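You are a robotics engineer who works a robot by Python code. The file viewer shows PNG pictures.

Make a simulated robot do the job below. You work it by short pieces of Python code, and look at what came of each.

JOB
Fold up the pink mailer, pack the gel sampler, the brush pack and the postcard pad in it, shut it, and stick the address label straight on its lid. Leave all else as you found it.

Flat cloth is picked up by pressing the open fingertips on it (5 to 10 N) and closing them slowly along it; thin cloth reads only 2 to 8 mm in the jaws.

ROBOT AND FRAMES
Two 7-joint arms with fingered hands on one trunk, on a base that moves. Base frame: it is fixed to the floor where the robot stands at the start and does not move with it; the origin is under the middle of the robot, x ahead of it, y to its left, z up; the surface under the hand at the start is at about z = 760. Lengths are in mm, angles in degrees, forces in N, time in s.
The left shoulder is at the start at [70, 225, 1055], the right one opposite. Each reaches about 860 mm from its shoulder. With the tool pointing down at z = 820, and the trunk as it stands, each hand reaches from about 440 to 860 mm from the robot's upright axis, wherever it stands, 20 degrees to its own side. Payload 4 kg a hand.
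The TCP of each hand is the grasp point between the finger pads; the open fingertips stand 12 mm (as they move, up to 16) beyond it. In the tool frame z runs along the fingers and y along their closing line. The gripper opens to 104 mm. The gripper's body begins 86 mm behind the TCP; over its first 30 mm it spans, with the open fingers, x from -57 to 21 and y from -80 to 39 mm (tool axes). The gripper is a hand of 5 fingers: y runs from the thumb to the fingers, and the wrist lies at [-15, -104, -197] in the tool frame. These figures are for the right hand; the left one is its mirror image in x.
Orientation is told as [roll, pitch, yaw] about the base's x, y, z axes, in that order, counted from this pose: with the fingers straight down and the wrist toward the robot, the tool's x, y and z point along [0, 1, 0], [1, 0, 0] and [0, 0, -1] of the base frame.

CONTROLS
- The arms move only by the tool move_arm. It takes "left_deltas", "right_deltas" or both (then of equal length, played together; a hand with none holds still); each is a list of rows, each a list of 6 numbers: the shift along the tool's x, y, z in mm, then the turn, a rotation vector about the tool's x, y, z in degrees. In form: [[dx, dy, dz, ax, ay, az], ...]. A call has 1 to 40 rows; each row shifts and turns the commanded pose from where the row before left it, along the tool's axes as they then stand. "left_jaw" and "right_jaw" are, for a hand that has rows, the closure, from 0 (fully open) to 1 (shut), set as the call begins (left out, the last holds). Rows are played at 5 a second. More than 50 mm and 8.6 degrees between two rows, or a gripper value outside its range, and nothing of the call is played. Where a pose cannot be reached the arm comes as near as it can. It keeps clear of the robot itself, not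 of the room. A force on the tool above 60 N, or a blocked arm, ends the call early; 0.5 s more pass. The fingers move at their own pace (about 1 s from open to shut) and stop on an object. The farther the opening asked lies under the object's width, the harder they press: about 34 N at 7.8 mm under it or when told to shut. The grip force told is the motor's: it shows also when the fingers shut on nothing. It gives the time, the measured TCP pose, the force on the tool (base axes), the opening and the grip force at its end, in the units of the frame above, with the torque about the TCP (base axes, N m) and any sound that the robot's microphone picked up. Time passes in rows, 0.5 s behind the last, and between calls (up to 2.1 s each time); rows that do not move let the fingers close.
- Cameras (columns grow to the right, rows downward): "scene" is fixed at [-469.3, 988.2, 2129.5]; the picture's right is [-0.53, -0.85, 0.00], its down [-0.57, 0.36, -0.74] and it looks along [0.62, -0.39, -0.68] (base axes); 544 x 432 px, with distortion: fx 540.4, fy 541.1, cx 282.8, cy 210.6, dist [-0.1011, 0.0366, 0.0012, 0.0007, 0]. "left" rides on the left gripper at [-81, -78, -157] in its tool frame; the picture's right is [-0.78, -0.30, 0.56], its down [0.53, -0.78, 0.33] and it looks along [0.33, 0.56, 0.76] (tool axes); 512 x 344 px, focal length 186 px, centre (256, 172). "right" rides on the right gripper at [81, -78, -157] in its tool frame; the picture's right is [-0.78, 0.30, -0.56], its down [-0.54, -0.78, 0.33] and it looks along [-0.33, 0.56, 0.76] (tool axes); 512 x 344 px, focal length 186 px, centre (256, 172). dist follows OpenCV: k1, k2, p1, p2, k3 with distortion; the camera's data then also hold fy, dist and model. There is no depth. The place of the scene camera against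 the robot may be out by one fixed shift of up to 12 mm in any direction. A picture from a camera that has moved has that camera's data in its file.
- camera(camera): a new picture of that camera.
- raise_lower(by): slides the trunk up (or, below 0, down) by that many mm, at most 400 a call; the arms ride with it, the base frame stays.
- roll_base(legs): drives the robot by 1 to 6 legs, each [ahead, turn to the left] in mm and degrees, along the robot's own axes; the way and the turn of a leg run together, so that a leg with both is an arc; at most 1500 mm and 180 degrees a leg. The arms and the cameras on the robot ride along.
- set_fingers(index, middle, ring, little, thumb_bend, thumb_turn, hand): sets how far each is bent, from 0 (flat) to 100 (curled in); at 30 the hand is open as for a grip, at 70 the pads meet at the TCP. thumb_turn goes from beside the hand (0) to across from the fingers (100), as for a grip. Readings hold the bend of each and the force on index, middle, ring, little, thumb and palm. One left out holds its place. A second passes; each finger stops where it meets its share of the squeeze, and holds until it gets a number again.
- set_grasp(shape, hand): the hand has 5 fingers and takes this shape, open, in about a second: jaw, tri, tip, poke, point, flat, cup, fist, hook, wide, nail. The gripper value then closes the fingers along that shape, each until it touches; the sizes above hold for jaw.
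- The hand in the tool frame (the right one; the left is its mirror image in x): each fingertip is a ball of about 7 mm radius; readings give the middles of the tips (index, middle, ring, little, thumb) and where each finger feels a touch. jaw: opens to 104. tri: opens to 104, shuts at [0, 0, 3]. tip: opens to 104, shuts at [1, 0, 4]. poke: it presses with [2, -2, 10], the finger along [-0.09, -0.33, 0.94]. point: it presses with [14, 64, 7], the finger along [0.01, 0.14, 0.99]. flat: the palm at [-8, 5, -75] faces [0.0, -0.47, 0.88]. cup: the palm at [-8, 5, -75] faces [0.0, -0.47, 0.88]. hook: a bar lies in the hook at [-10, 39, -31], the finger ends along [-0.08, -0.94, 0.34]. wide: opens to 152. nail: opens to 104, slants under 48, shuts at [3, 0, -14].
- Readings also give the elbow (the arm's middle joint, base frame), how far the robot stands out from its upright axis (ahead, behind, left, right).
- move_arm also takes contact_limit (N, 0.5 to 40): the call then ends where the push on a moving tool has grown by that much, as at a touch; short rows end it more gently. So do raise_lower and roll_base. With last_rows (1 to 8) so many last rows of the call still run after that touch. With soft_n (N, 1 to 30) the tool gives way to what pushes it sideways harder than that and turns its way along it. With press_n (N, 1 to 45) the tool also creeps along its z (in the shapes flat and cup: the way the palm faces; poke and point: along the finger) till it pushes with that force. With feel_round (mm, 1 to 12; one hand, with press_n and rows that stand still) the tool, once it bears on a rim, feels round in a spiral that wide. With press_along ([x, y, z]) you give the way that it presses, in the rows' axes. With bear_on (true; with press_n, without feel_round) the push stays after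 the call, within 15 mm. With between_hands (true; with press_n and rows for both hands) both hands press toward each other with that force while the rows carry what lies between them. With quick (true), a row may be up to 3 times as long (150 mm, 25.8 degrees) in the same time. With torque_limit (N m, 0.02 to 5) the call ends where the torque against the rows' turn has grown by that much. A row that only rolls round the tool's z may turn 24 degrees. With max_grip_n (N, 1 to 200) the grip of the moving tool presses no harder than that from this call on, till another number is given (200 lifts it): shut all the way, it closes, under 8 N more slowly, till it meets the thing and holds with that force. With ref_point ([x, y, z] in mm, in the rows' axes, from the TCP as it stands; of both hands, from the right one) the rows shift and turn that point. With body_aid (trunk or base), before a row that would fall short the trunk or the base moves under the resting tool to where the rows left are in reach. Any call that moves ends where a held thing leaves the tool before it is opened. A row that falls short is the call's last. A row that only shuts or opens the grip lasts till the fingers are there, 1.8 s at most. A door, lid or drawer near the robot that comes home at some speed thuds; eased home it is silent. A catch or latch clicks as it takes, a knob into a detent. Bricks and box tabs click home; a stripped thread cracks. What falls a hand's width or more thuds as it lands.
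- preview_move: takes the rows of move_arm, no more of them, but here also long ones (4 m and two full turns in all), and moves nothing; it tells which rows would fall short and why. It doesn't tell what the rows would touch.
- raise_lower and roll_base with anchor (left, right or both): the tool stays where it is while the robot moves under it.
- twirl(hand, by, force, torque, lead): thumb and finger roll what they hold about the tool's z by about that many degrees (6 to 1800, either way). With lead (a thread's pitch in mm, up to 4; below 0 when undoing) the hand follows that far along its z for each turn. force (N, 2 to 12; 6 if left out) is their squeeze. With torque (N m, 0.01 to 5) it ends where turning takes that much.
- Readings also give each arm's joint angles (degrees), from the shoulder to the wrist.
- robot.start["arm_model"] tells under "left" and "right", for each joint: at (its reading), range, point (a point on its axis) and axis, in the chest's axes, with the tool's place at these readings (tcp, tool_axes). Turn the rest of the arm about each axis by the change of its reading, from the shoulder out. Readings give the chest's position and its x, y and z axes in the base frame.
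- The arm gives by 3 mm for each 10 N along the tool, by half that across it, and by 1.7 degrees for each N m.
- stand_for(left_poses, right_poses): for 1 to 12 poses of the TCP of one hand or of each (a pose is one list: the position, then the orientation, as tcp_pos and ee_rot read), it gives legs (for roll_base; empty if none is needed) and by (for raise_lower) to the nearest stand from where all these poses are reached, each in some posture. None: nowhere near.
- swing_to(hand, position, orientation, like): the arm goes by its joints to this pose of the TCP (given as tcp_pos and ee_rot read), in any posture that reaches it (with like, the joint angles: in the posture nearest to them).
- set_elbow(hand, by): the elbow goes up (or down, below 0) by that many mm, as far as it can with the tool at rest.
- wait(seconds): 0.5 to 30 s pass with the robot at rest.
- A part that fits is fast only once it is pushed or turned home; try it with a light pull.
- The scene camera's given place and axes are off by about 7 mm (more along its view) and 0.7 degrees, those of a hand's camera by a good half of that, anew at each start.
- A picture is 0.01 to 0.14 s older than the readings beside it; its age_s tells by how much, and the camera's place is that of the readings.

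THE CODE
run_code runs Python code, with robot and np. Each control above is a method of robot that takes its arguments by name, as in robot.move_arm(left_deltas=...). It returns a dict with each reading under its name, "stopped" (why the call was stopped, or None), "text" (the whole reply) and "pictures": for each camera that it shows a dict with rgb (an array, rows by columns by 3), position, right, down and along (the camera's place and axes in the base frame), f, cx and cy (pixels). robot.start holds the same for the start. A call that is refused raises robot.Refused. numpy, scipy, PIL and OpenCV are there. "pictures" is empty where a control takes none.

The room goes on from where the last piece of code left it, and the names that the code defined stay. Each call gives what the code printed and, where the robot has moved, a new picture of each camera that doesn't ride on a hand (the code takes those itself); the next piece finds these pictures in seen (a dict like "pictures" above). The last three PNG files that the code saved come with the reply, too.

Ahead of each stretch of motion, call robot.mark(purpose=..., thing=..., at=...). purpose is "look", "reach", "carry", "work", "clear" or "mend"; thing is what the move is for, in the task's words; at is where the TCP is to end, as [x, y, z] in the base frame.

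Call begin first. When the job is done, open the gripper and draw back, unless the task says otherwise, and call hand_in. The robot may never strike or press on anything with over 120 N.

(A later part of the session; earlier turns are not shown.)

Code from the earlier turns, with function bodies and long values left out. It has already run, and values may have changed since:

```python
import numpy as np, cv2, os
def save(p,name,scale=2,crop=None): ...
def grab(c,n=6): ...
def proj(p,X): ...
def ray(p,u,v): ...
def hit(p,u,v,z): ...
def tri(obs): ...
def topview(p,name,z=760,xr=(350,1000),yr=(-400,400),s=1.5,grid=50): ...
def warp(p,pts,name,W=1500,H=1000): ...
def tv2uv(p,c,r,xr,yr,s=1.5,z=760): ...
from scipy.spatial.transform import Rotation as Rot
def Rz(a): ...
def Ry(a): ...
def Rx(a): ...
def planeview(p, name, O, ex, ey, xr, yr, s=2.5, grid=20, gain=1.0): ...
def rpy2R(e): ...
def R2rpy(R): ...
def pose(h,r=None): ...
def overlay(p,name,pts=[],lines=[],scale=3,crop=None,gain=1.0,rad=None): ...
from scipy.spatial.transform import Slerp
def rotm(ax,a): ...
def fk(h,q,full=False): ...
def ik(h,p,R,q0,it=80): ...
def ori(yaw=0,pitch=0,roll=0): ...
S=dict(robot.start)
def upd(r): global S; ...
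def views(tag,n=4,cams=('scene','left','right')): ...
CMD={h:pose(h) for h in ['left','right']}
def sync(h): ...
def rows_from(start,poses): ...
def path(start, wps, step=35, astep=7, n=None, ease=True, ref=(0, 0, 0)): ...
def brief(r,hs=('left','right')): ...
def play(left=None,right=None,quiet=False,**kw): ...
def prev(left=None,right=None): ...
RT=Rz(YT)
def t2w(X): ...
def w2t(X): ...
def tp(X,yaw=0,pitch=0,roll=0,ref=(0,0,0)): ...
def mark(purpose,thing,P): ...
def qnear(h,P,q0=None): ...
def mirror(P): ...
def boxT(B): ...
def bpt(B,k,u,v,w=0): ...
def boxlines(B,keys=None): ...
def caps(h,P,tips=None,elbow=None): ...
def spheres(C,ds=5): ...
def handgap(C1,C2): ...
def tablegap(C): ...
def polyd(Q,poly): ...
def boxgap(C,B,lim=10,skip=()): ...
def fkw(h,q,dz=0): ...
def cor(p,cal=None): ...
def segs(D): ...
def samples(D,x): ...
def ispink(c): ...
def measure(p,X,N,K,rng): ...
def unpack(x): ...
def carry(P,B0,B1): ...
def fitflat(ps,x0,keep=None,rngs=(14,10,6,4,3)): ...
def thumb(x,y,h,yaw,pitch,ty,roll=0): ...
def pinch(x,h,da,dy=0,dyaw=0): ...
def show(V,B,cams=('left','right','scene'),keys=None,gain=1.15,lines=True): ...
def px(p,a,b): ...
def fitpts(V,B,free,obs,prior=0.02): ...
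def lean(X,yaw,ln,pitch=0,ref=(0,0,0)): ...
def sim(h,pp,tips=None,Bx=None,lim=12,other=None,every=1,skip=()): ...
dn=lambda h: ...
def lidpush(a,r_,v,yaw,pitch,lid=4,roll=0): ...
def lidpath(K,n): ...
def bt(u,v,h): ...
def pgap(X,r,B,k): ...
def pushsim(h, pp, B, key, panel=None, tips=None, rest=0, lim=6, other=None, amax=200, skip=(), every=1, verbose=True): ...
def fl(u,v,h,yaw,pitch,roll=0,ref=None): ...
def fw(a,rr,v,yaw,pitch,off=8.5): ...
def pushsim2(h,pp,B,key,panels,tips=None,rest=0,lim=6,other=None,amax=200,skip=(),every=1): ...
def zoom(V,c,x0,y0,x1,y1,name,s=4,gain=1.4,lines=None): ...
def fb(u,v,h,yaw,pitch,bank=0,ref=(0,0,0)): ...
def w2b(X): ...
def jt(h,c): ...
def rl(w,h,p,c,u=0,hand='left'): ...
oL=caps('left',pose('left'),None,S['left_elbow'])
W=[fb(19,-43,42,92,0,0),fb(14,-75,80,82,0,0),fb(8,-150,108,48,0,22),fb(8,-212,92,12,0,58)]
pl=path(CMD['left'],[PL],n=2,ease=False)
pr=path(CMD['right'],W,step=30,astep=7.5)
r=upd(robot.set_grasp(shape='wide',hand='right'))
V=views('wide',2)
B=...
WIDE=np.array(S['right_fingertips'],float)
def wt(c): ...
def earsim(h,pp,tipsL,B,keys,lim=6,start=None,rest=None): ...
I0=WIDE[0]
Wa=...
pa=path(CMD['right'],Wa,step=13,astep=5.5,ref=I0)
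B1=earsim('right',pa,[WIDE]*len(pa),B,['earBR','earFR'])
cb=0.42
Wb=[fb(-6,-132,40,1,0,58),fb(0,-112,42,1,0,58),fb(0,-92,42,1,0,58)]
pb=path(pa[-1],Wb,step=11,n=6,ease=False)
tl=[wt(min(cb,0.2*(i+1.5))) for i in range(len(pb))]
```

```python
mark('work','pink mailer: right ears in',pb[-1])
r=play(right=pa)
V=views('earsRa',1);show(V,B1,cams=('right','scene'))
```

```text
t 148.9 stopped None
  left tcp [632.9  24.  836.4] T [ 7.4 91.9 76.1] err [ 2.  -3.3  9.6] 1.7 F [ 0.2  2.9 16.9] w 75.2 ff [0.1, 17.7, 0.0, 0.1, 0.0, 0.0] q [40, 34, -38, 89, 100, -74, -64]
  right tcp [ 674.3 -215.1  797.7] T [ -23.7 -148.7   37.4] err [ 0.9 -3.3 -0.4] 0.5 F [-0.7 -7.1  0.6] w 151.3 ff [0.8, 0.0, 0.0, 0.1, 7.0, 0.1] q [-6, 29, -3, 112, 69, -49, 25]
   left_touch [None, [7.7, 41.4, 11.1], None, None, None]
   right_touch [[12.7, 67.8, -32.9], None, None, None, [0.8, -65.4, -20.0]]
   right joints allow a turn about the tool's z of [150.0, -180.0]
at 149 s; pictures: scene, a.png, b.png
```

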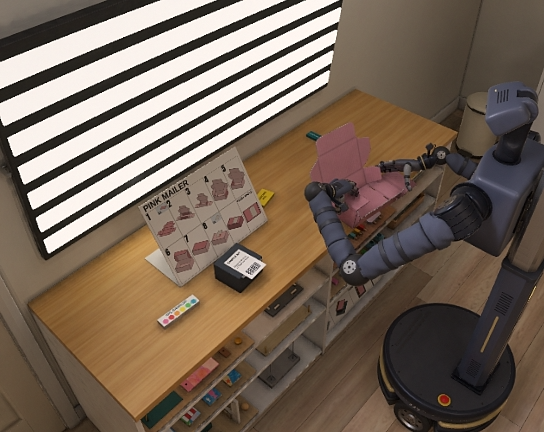

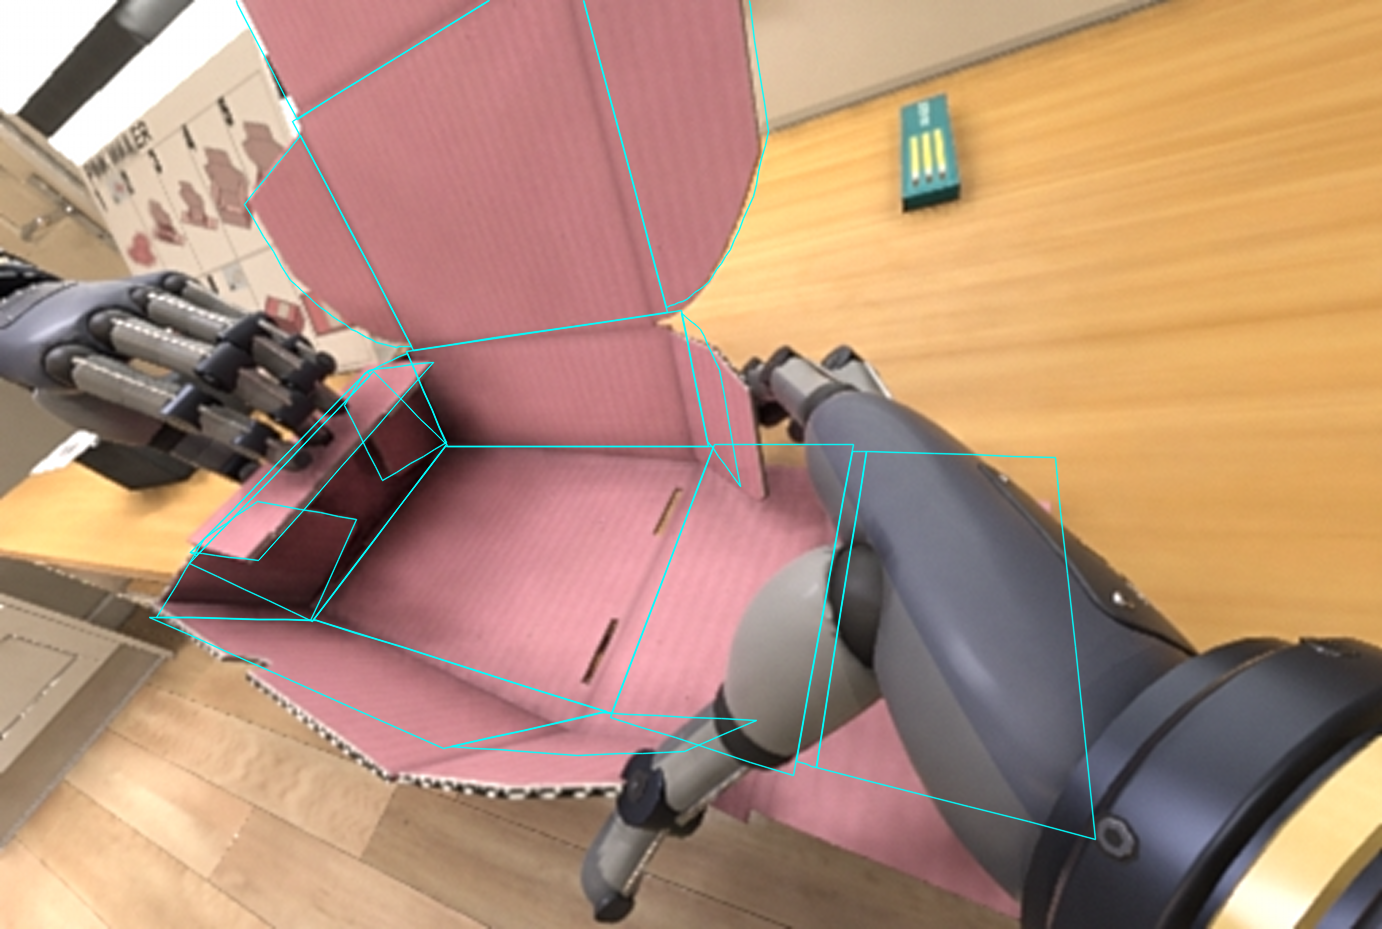

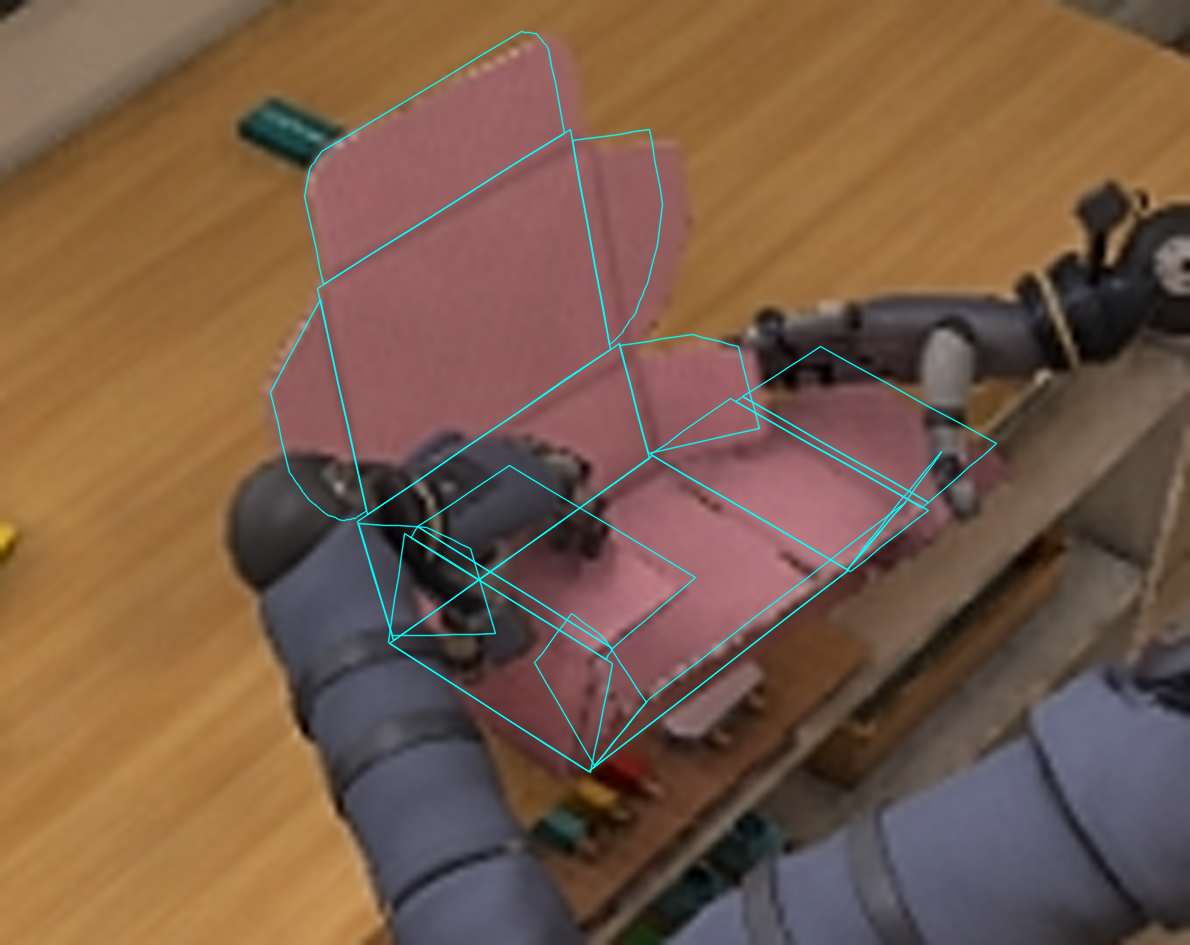

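```python
show(V,B1,cams=('right','scene','left'))
B=fitpts(V,B1,['x','y','yaw','front','back','sideL','rollL','earFR','earBR'],[('right','base',-69,-112.7,580,733),('right','base',69,-112.7,697,463),('right','front',-142.4,-109.8,390,777),('right','back',141.4,-109.8,662,322),('right','innerL',-63,263.5,248,560),('right','earBR',73,-174,765,497),('right','lid',275.5,102,300,125),('scene','innerL',-63,263.5,680,578),('scene','lid',275.5,-102,592,147),('scene','earBR',73,-174,768,444),('scene','base',-69,112.7,566,776)])
print(S['right_fingertips']);show(V,B,cams=('right','scene','left'))
```

```text
{'x': 6.3, 'y': -2.1, 'yaw': -7.7, 'front': 66.9, 'back': 64.8, 'sideL': 98.1, 'rollL': 79.6, 'earFR': 11.2, 'earBR': 33.6} res [-1.2, -0.1, 1.7, -0.9, -0.3, -0.1, 3.4, 0.6, -0.3, 0.4, -0.3, -0.5, -0.6, -2.5, 1.2, 0.9, -1.0, -1.6, -0.2, -2.1, 0.3, 0.3]
[[6.5, 82.5, -13.2], [-10.5, 83.0, -13.6], [-27.6, 83.4, -17.1], [-46.1, 77.5, -38.7], [-0.7, -84.1, -16.1]]
at 149 s; pictures: a.png, b.png, c.png
```

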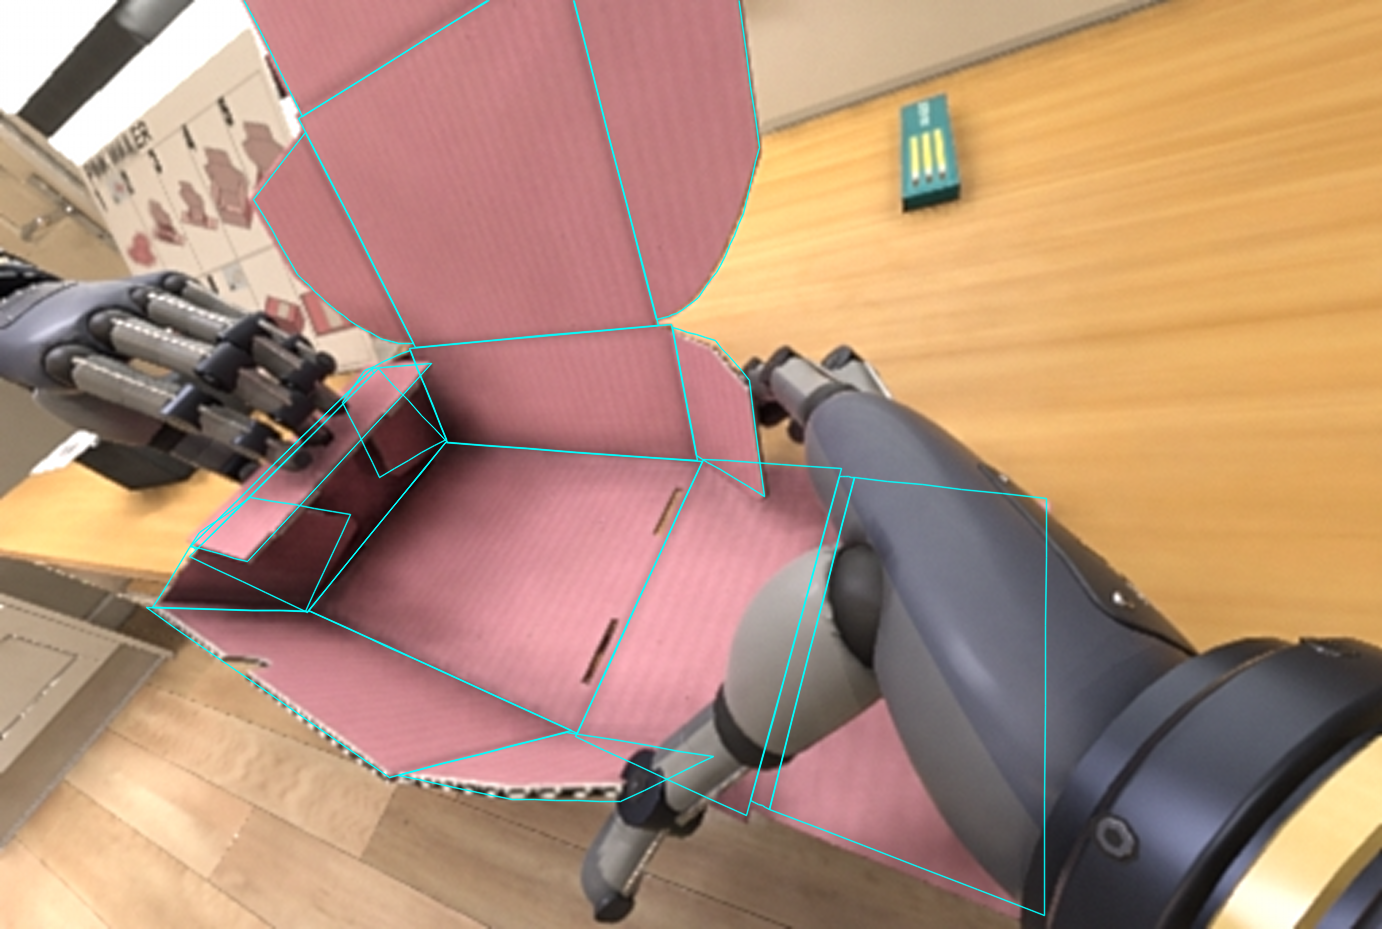

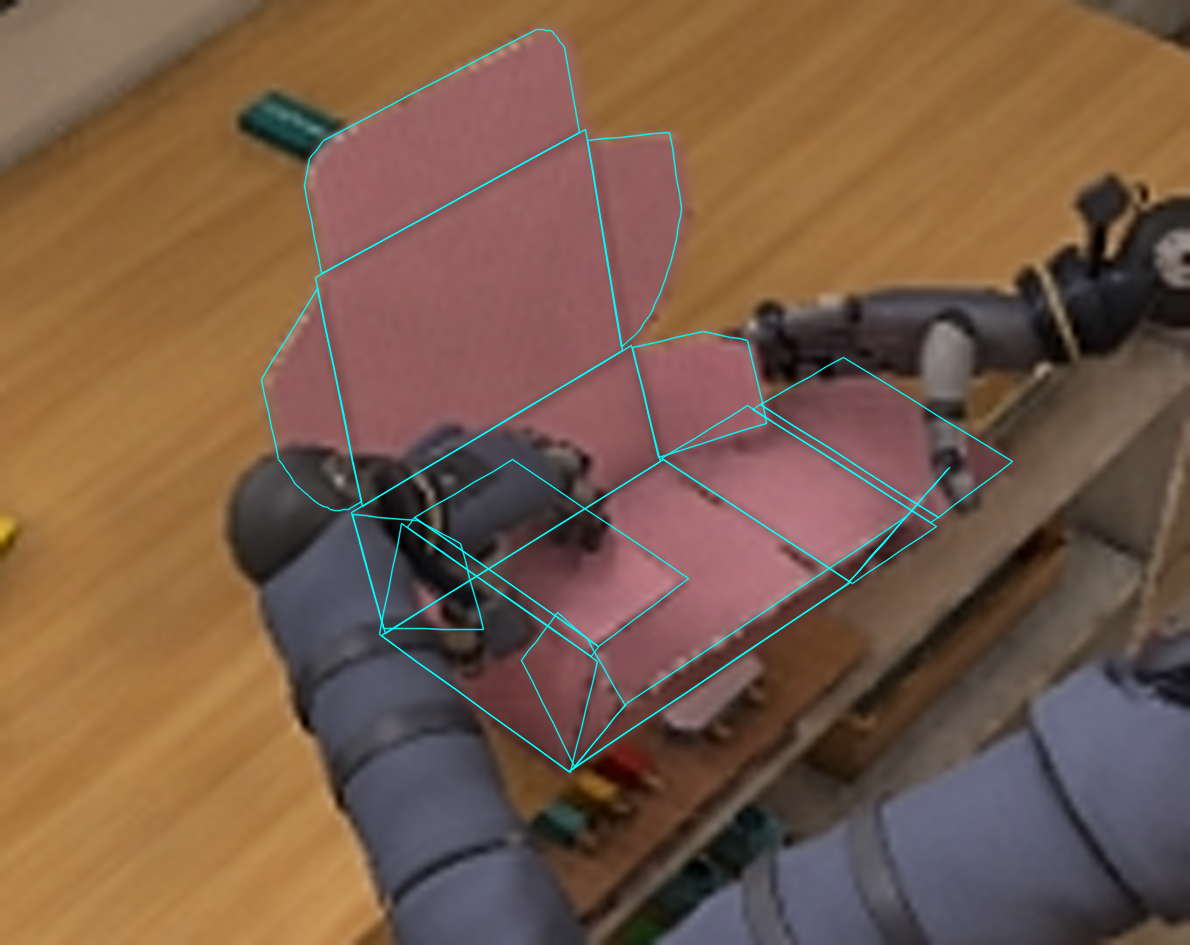

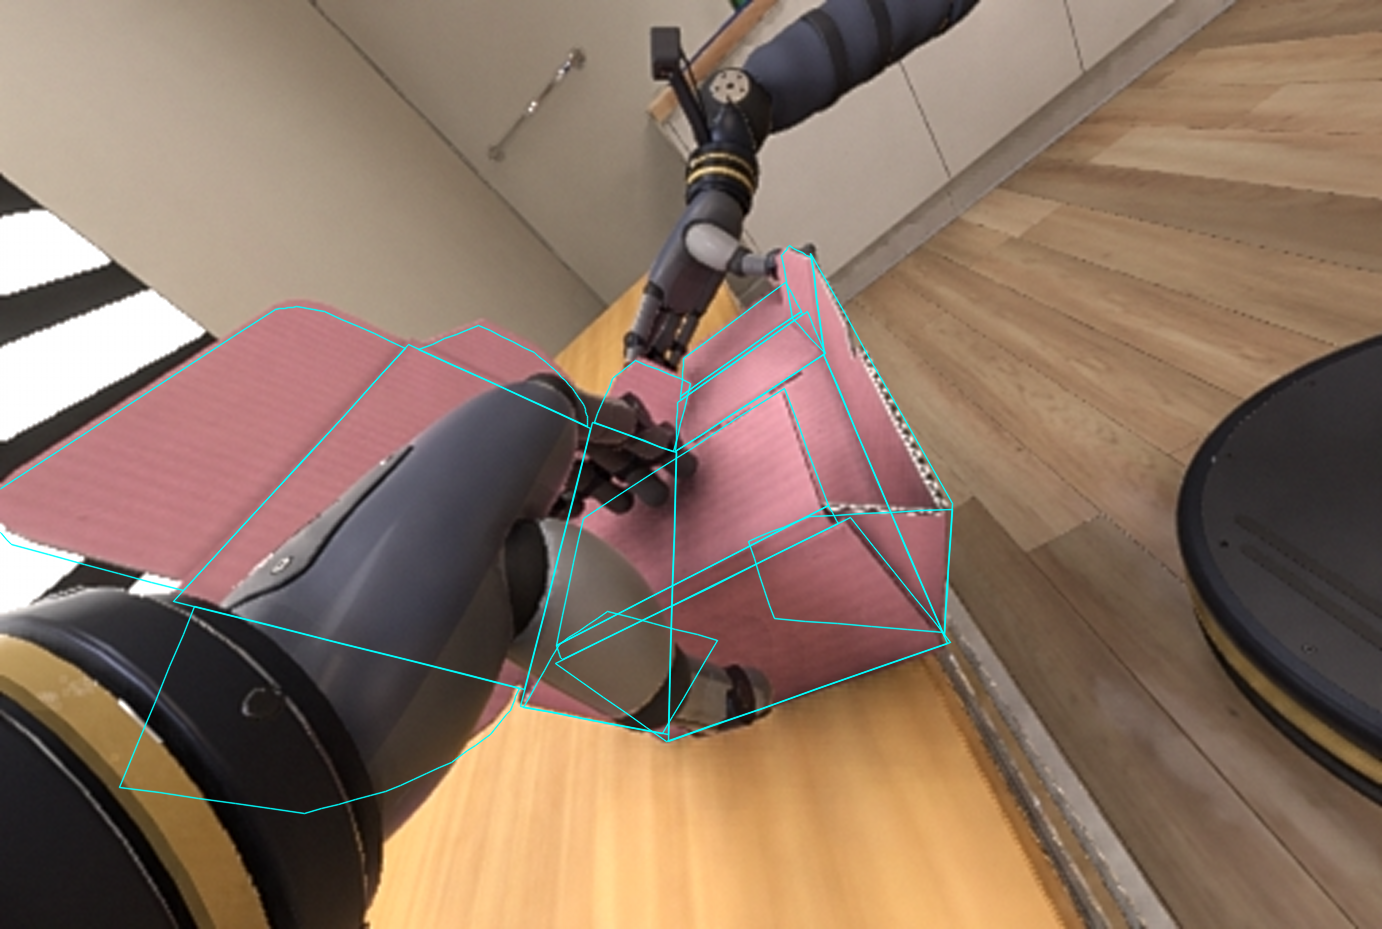

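```python
print(w2b(CMD['right'][0]))
Wb=[fb(-6,-145,40,2,0,58),fb(-1,-133,41,1,0,58),fb(0,-114,42,1,0,58),fb(0,-96,42,1,0,58)]
pb=[fb(-13,-149,39,3.5,0,58),fb(-5,-146,40,2,0,58),fb(-1,-138,41,1,0,58),fb(0,-127,42,1,0,58),fb(0,-115,42,1,0,58),fb(0,-104,42,1,0,58),fb(0,-96,42,1,0,58)]
tl=[wt(min(cb,0.2*(i+1.5))) for i in range(len(pb))]
B2=earsim('right',pb,tl,B,['earBR','earFR'],lim=10)
mark('work','pink mailer: right ears in',pb[-1])
r=play(right=pb,right_jaw=cb);print(r['right_fingertips'])
V=views('earsRb',1);show(V,B2,cams=('right','scene','left'))
```

```text
[ -11.35877749 -146.18758368   37.7684352 ]
0 earBR 65 f0 [  96 -156] d3 | earFR 30 thumb [-114 -174] d2 |  [ -7  29  -2 114  67 -48  27] e0 tab 5.4 f3 sideR/f3:3.4 sideR/f2:6.1 spineR/f3:3.5 innerR/f3:5.9
1 earBR 65 f0 [  97 -157] d1 | earFR 47 thumb [ -98 -153] d0 |  [ -6  28  -3 113  64 -47  30] e0 tab 6 f3 sideR/f3:4 sideR/f2:7.2 spineR/f3:4.6 innerR/f3:7.8
2 earBR 71 f0 [  99 -150] d0 | earFR 61 thumb [ -98 -149] d1 |  [ -6  27  -4 114  61 -47  32] e0 tab 7 f3 sideR/f3:5 sideR/f2:8.2 spineR/f3:8.9
3 earBR 88 f0 [ 101 -145] d0 | earFR 78 thumb [ -98 -143] d0 |  [ -5  26  -6 114  59 -47  34] e0 tab 8 f3 sideR/f3:6 sideR/f2:9.2
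4 earBR 108 f0 [ 101 -143] d0 | earFR 100 thumb [ -98 -139] d0 |  [ -4  25  -7 114  56 -47  36] e0 tab 8 f3 sideR/f3:6 sideR/f2:9.2
5 earBR 124 f0 [ 101 -146] d0 | earFR 120 thumb [ -98 -140] d1 |  [ -3  24  -9 114  54 -46  37] e0 tab 8 f3 base/f2:9.9 sideR/f3:6 sideR/f2:9.2
6 earBR 134 f0 [ 101 -149] d1 | earFR 131 thumb [ -98 -143] d0 |  [ -3  24 -10 114  52 -46  39] e0 tab 8 f3 base/f2:9.2 sideR/f3:6 sideR/f2:9.4
t 150.9 stopped None
  left tcp [633.1  27.5 837.1] T [ 8.6 95.2 76.8] err [ 3.2 -0.1 10.3] 1.7 F [ 1.4  7.7 15.5] w 77.5 ff [0.1, 15.9, 0.0, 0.1, 0.0, 0.0] q [40, 34, -38, 89, 100, -74, -64]
  right tcp [ 676.8 -159.4  802.4] T [ -4.9 -96.3  42.1] err [1.7 1.  0.1] 0.3 F [-0.6 -2.4  1.1] w 113.2 ff [0.9, 0.0, 0.2, 0.1, 1.0, 0.1] q [-3, 21, -8, 113, 53, -48, 35]
   left_touch [None, [7.5, 46.1, 11.7], None, None, None]
   right_touch [[9.3, 66.9, 4.5], None, None, None, [3.0, -57.6, 9.4]]
   right joints allow a turn about the tool's z of [140.0, -190.0]
[[5.9, 62.1, -1.5], [-11.0, 55.7, 3.0], [-26.0, 61.9, -0.7], [-43.5, 57.6, -19.0], [0.3, -52.4, 1.2]]
at 153 s; pictures: scene, a.png, b.png, c.png
```

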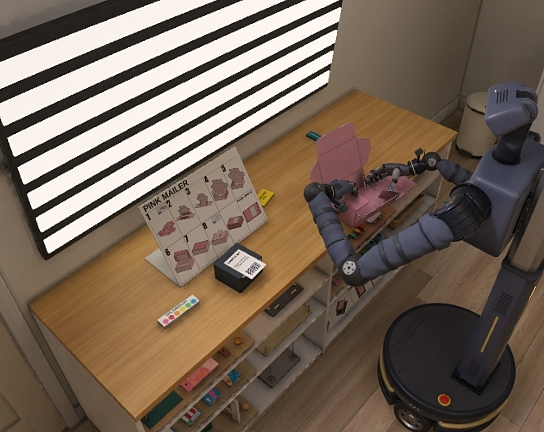

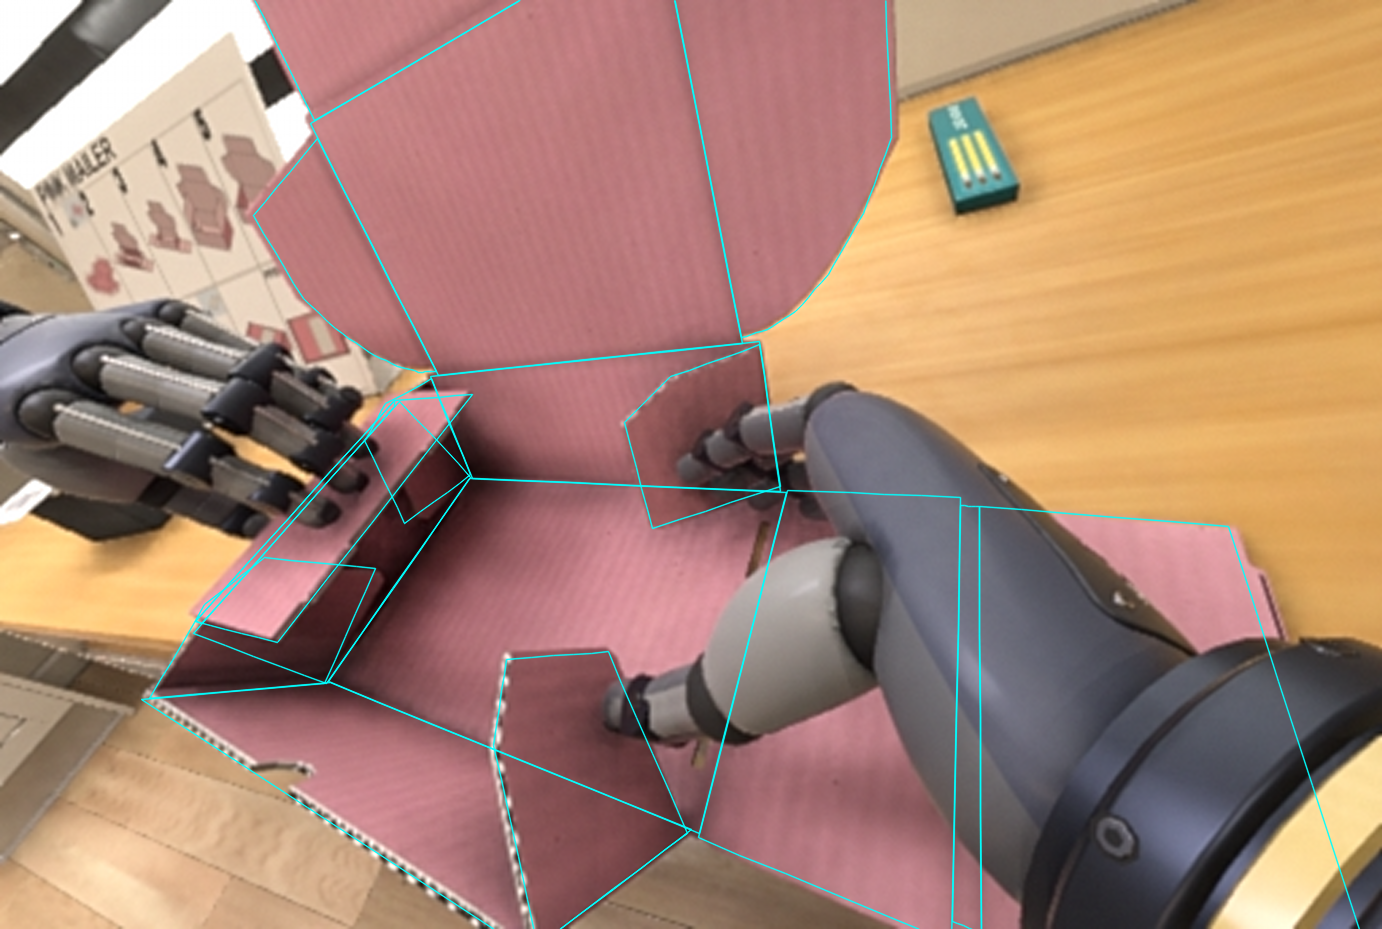

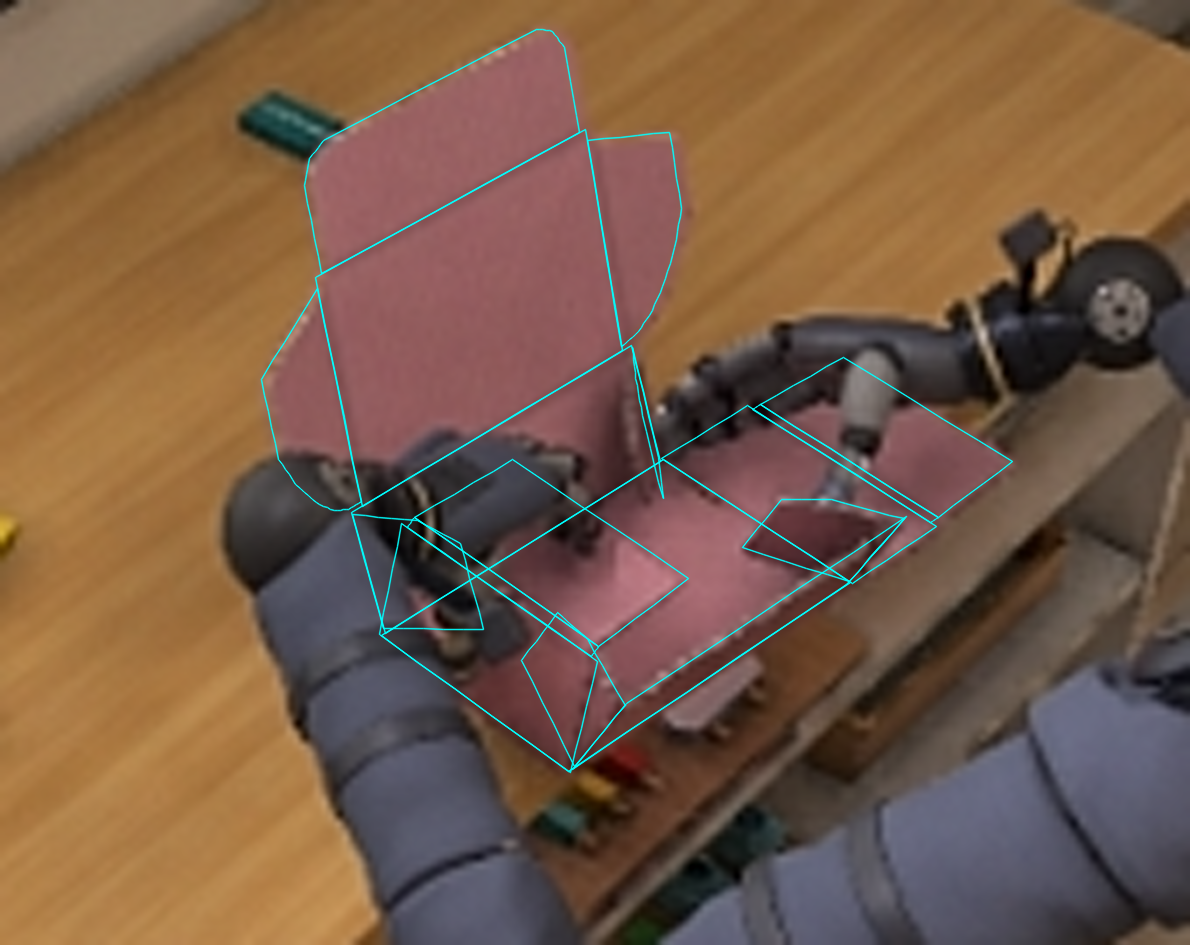

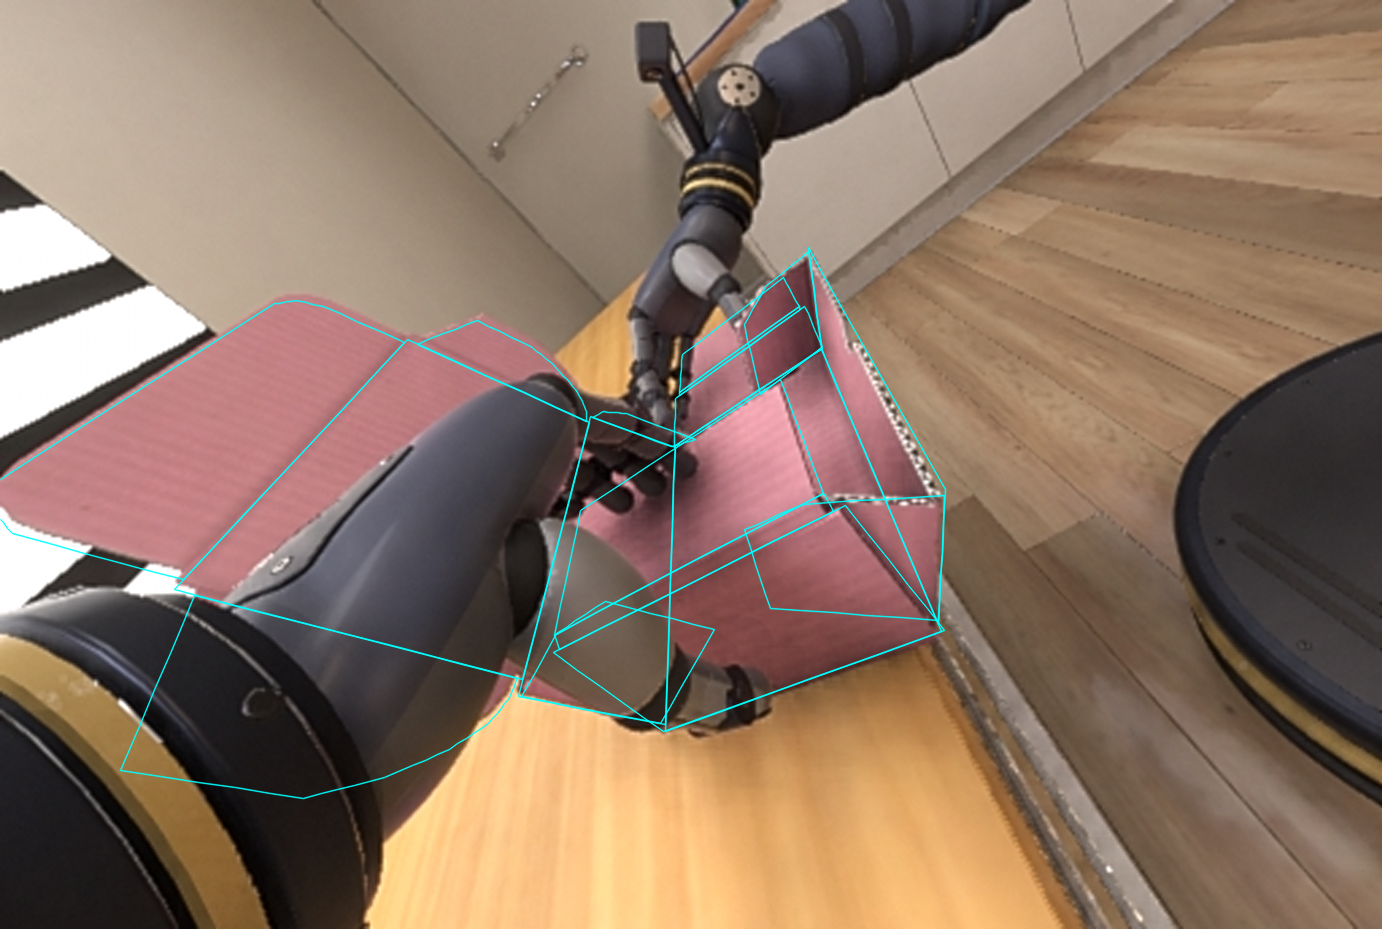

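```python
r=upd(robot.camera(camera='right')) if False else None
print(S['right_fingertips'],S['right_width'],S['right_bend'])
B=dict(B2);B.update(earFR=75,earBR=75)
def frame2(t0,t1,X0,X1,chi):
    # tool points t0,t1 -> box points X0 (exact), direction to X1; chi: 0 = tool z as far down as possible
    a=np.array(t1,float)-t0;a/=np.linalg.norm(a);zt=np.array([0,0,1.])-a*a[2];zt/=np.linalg.norm(zt)
    A=t2w(bt(*X1))-t2w(bt(*X0));A/=np.linalg.norm(A);d=np.array([0,0,-1.])+A*A[2];d/=np.linalg.norm(d)
    Z=rotm(A,np.radians(chi))@d
    R=np.array([A,Z,np.cross(A,Z)]).T@np.array([a,zt,np.cross(a,zt)])
    return t2w(bt(*X0))-R@np.array(t0,float),R
def spin(P,X,ang,ax=(0,0,1)):
    Rr=rotm(np.array(ax,float),np.radians(ang));return (X+Rr@(P[0]-X),Rr@P[1])
TJ=jt('right',0.05)
for chi in (25,35,45):
  P0=frame2(TJ[4],TJ[0],(20,-174,11),(102,-103,47),chi);X=P0[0]+P0[1]@TJ[4]
  print('chi',chi,'z',np.round(Rz(-B['yaw'])@RT.T@P0[1][:,2],2),[np.round(w2b(P0[0]+P0[1]@t)).tolist() for t in TJ])
  ps=[spin(P0,X,a) for a in (0,4,8,12,15,17)]
  a=B['back']
  for P in ps:
    C=caps('right',P,TJ);Xs,rr,nn=spheres(C,3)
    while pgap(Xs,rr,dict(B,back=a),'back')[0]<0 and a<100: a+=1
    print('  back',round(a),np.round(w2b(P[0]+P[1]@TJ[0])),'tab %g %s'%tablegap([c for c in C if c[0]!='thumb']),boxgap(C,dict(B,back=a),9))
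sim('right',ps,TJ,None)
```

```text
[[5.9, 62.1, -1.5], [-11.0, 55.7, 3.0], [-26.0, 61.9, -0.7], [-43.5, 57.6, -19.0], [0.3, -52.4, 1.2]] 113.2 [31.0, 33.0, 29.0, 30.0, 37.0, 98.0]
chi 25 z [-0.05  0.51 -0.86] [[102.0, -103.0, 47.0], [113.0, -113.0, 39.0], [125.0, -126.0, 36.0], [134.0, -146.0, 45.0], [20.0, -174.0, 11.0]]
  back 70 [ 102. -103.   47.] tab 28.4 f2 back/f0:0.3 lid/f0:7.7 earBR/f0:0.4 wingR/f0p:-7.7 wingR/f0:-5.4 wingR/f1p:3.5 wingR/f1:8.5 sideR/thumb:1.8 spineR/thumb:7.4
  back 76 [ 97. -98.  47.] tab 28.4 f2 back/f0:0.4 back/f0p:6.3 lid/f0:6 earBR/f0:0.7 earBR/f0p:6.4 wingR/f0p:-9 wingR/f0:-4.4 wingR/palm:3 wingR/f1p:4.8 sideR/thumb:1.8 spineR/thumb:7.4
  back 81 [ 91. -93.  47.] tab 28.4 f2 back/f0:0.5 back/f0p:2.9 lid/f0:4.4 lid/f0p:8 earBR/f0:1 earBR/f0p:3.4 wingR/f0p:-9.7 wingR/palm:-5.1 wingR/f0:-1.3 wingR/f1p:6.2 sideR/thumb:1.8 spineR/thumb:7.4
  back 85 [ 85. -88.  47.] tab 28.4 f2 back/f0:0.4 back/f0p:0.5 lid/f0:2.6 lid/f0p:4.6 earBR/f0:1.4 earBR/f0p:1.5 wingR/palm:-11.1 wingR/f0p:-10 wingR/f0:0.2 wingR/f1p:7.6 sideR/thumb:1.8 spineR/thumb:7.4
  back 89 [ 81. -84.  47.] tab 28.4 f2 back/f0p:1 back/f0:1.5 lid/f0:2.6 lid/f0p:3.5 earBR/f0p:2.3 earBR/f0:3.3 wingR/palm:-12.3 wingR/f0p:-6.8 wingR/f0:2.3 sideR/thumb:1.8 spineR/thumb:7.4
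  back 92 [ 77. -82.  47.] tab 28.4 f2 back/f0:0.7 back/f0p:2.3 lid/f0:3.5 lid/f0p:3.7 earBR/f0p:3.7 earBR/f0:5.2 wingR/palm:-8.5 wingR/f0p:-2.8 wingR/f0:3.9 sideR/thumb:1.8 spineR/thumb:7.4
chi 35 z [-0.17  0.61 -0.77] [[102.0, -103.0, 47.0], [112.0, -112.0, 37.0], [125.0, -123.0, 31.0], [135.0, -144.0, 36.0], [20.0, -174.0, 11.0]]
  back 68 [ 102. -103.   47.] tab 23.3 f2 back/f0:0.9 lid/f0:8.8 earBR/f0:1.3 wingR/f0p:-4.4 wingR/f0:-2.1 sideR/thumb:1.8 spineR/thumb:7.4
  back 73 [ 97. -98.  47.] tab 23.3 f2 back/f0:0.7 lid/f0:7.2 earBR/f0:1.2 wingR/f0p:-4.6 wingR/f0:-1.7 wingR/palm:5.2 sideR/thumb:1.8 spineR/thumb:7.4
  back 77 [ 91. -93.  47.] tab 23.3 f2 back/f0:0.1 back/f0p:5 lid/f0:5.1 earBR/f0:0.7 earBR/f0p:5.1 wingR/f0p:-4.7 wingR/palm:-0.5 wingR/f0:-0.3 sideR/thumb:1.8 spineR/thumb:7.4
  back 82 [ 85. -88.  47.] tab 23.3 f2 back/f0:0.5 back/f0p:2.6 lid/f0:4.2 lid/f0p:8 earBR/f0:2.1 earBR/f0p:3.2 wingR/palm:-3.9 wingR/f0p:-2.7 wingR/f0:2.3 sideR/thumb:1.8 spineR/thumb:7.4
  back 88 [ 81. -84.  47.] tab 23.3 f2 back/f0:0.7 back/f0p:4.9 lid/f0:6.7 lid/f0p:8.5 earBR/f0p:5.7 earBR/f0:6.4 wingR/palm:-0.3 wingR/f0p:3.3 wingR/f0:7 sideR/thumb:1.8 spineR/thumb:7.4
  back 92 [ 77. -82.  47.] tab 23.3 f2 back/f0:0.7 back/f0p:7.4 lid/f0:8.7 earBR/f0p:8.2 wingR/palm:4.1 wingR/f0p:7.4 sideR/thumb:1.8 spineR/thumb:7.4
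chi 45 z [-0.29  0.69 -0.67] [[102.0, -103.0, 47.0], [112.0, -110.0, 35.0], [124.0, -119.0, 26.0], [136.0, -140.0, 27.0], [20.0, -174.0, 11.0]]
  back 66 [ 102. -103.   47.] tab 18.7 f2 back/f0:0.8 earBR/f0:1.4 wingR/f0p:0.1 wingR/f0:2.3 sideR/thumb:1.8 spineR/thumb:7.4
  back 70 [ 97. -98.  47.] tab 18.7 f2 back/f0:0.3 lid/f0:8 earBR/f0:0.8 wingR/f0p:-0.5 wingR/f0:1.8 sideR/thumb:1.8 spineR/thumb:7.4
  back 75 [ 91. -93.  47.] tab 18.7 f2 back/f0:0.4 back/f0p:8.1 lid/f0:7.2 earBR/f0:2 earBR/f0p:8.1 wingR/f0p:1.3 wingR/f0:4.1 wingR/palm:6.8 sideR/thumb:1.8 spineR/thumb:7.4
  back 82 [ 85. -88.  47.] tab 18.7 f2 back/f0:0.5 back/f0p:8 lid/f0:8.9 earBR/f0:6 earBR/f0p:8.3 wingR/f0p:6.3 wingR/palm:7.9 wingR/f0:8.7 sideR/thumb:1.8 spineR/thumb:7.4
  back 88 [ 81. -84.  47.] tab 18.7 f2 back/f0:0.7 sideR/thumb:1.8 spineR/thumb:7.4
  back 92 [ 77. -82.  47.] tab 18.7 f2 back/f0:0.7 sideR/thumb:1.8 spineR/thumb:7.4
0 [  51 -151   29] [ 22  30 -15  78  97 -65 -27] e0 tab 3.8 thumb  
1 [  49 -147   29] [ 25  29 -16  75  98 -69 -30] e0 tab 3.8 thumb  
2 [  46 -144   29] [ 27  28 -17  72  99 -73 -32] e0 tab 3.8 thumb  
3 [  44 -141   29] [ 30  28 -19  69 100 -76 -35] e0 tab 3.8 thumb  
4 [  42 -139   29] [ 31  27 -20  66 101 -79 -37] e0 tab 3.8 thumb  
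5 [  41 -138   29] [ 33  27 -21  65 102 -80 -38] e0 tab 3.8 thumb
at 153 s; pictures: none, as the robot has not moved
```

```python
TJ=jt('right',0.1)
P0=frame2(TJ[4],TJ[0],(22,-170,11),(104,-103,47),52)
print([np.round(w2b(P0[0]+P0[1]@t)).tolist() for t in TJ])
Rm=Slerp([0,1],Rot.from_matrix([CMD['right'][1],P0[1]]))
def at(X,R,ref): return t2w(bt(*X))-R@np.array(ref,float),R
W=[at((58,-118,49),Rm(0.1).as_matrix(),TJ[0]),at((78,-138,54),Rm(0.55).as_matrix(),TJ[0]),at((106,-126,56),P0[1],TJ[0])]
pr=path(CMD['right'],W,step=18,astep=6.5,ref=TJ[0])
sim('right',pr,TJ,B,lim=8)
r=prev(right=pr)
```

```text
[[102.0, -105.0, 46.0], [111.0, -110.0, 33.0], [122.0, -118.0, 22.0], [134.0, -139.0, 21.0], [22.0, -170.0, 11.0]]
0 [  -7 -104   42] [ -3  23  -8 114  55 -48  35] e0 tab 8.8 f3 earFR/thumb:-8 earFR/thenar:7.8 earBR/f0:-8.1 earBR/f2:-7.9 earBR/f1:-7.5 earBR/f0p:-3.9 earBR/f1p:7.7 sideR/f3:6.8 
1 [  -8 -118   43] [ -3  26  -7 113  60 -47  32] e0 tab 10.2 f3 earFR/thumb:-6.9 earBR/f0:-7 earBR/f1:-6.8 earBR/f2:4 
2 [  -6 -131   44] [ -2  29  -7 111  66 -46  27] e0 tab 11.8 f3 earFR/thumb:3.8 earBR/f0:-8.2 earBR/f1:1.7 
3 [  -1 -145   43] [  0  32  -7 106  78 -46  16] e0 tab 13.8 f3 earBR/f0:1 
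4 [   6 -157   43] [  3  33  -7 101  87 -49   5] e0 tab 16 f3  
5 [  15 -166   42] [  7  33  -7  95  93 -54  -5] e0 tab 17.9 f3  
6 [  25 -171   41] [ 11  32  -8  88  97 -60 -13] e0 tab 19.7 f3  
7 [  37 -173   40] [ 17  30  -8  81 100 -66 -20] e0 tab 17.8 thumb  
8 [  47 -172   38] [ 21  29 -10  75 101 -70 -26] e0 tab 15.2 thumb  
9 [  53 -171   38] [ 23  28 -10  72 101 -72 -28] e0 tab 13.8 thumb  
preview 10 rows: every row is in reach
right fingertips at the last pose, as now bent (base frame): [[782.0, -174.0, 813.0], [793.0, -179.0, 801.0], [806.0, -184.0, 792.0], [822.0, -199.0, 788.0], [722.0, -244.0, 781.0]]
at 153 s; pictures: scene
```

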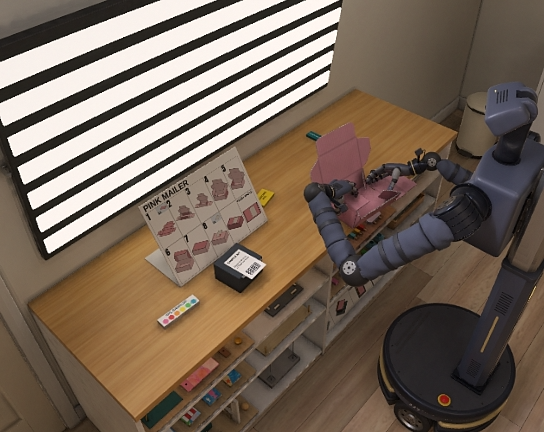

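```python
mark('reach','pink mailer: back wall and right side panel',P0)
r=play(right=pr);print(r['right_fingertips'])
V=views('hook0',1);show(V,B,cams=('right','scene','left'))
```

```text
t 154.1 stopped stopped in row 6 (right hand): the held thing left the tool; the commanded pose is now the measured one
  left tcp [633.2  24.4 837.9] T [ 7.8 92.2 77.6] err [ 2.4 -3.  11.1] 2.4 F [-1.1  0.   5.7] w 77.6 ff [0.0, 6.1, 0.0, 0.1, 0.0, 0.1] q [39, 34, -38, 89, 100, -74, -65]
  right tcp [ 693.4 -200.7  801.4] T [  -1.2 -140.6   41.1] err [-54.3  30.5   3.2] 30.5 F [ 0.4 -0.4  0.5] w 89.8 ff [0.1, 0.0, 0.0, 0.1, 0.1, 0.0] q [-1, 28, -5, 107, 74, -48, 17]
   left_touch [None, [6.8, 46.4, 12.3], None, None, None]
   right joints allow a turn about the tool's z of [160.0, -170.0]
   stopped in row 6 (right hand) the held thing left the tool; the commanded pose is now the measured one
[[6.4, 50.9, 4.4], [-10.8, 50.3, 3.2], [-26.7, 51.9, -0.4], [-42.7, 51.1, -15.8], [-0.1, -52.3, 3.1]]
at 154 s; pictures: scene, a.png, b.png, c.png
```

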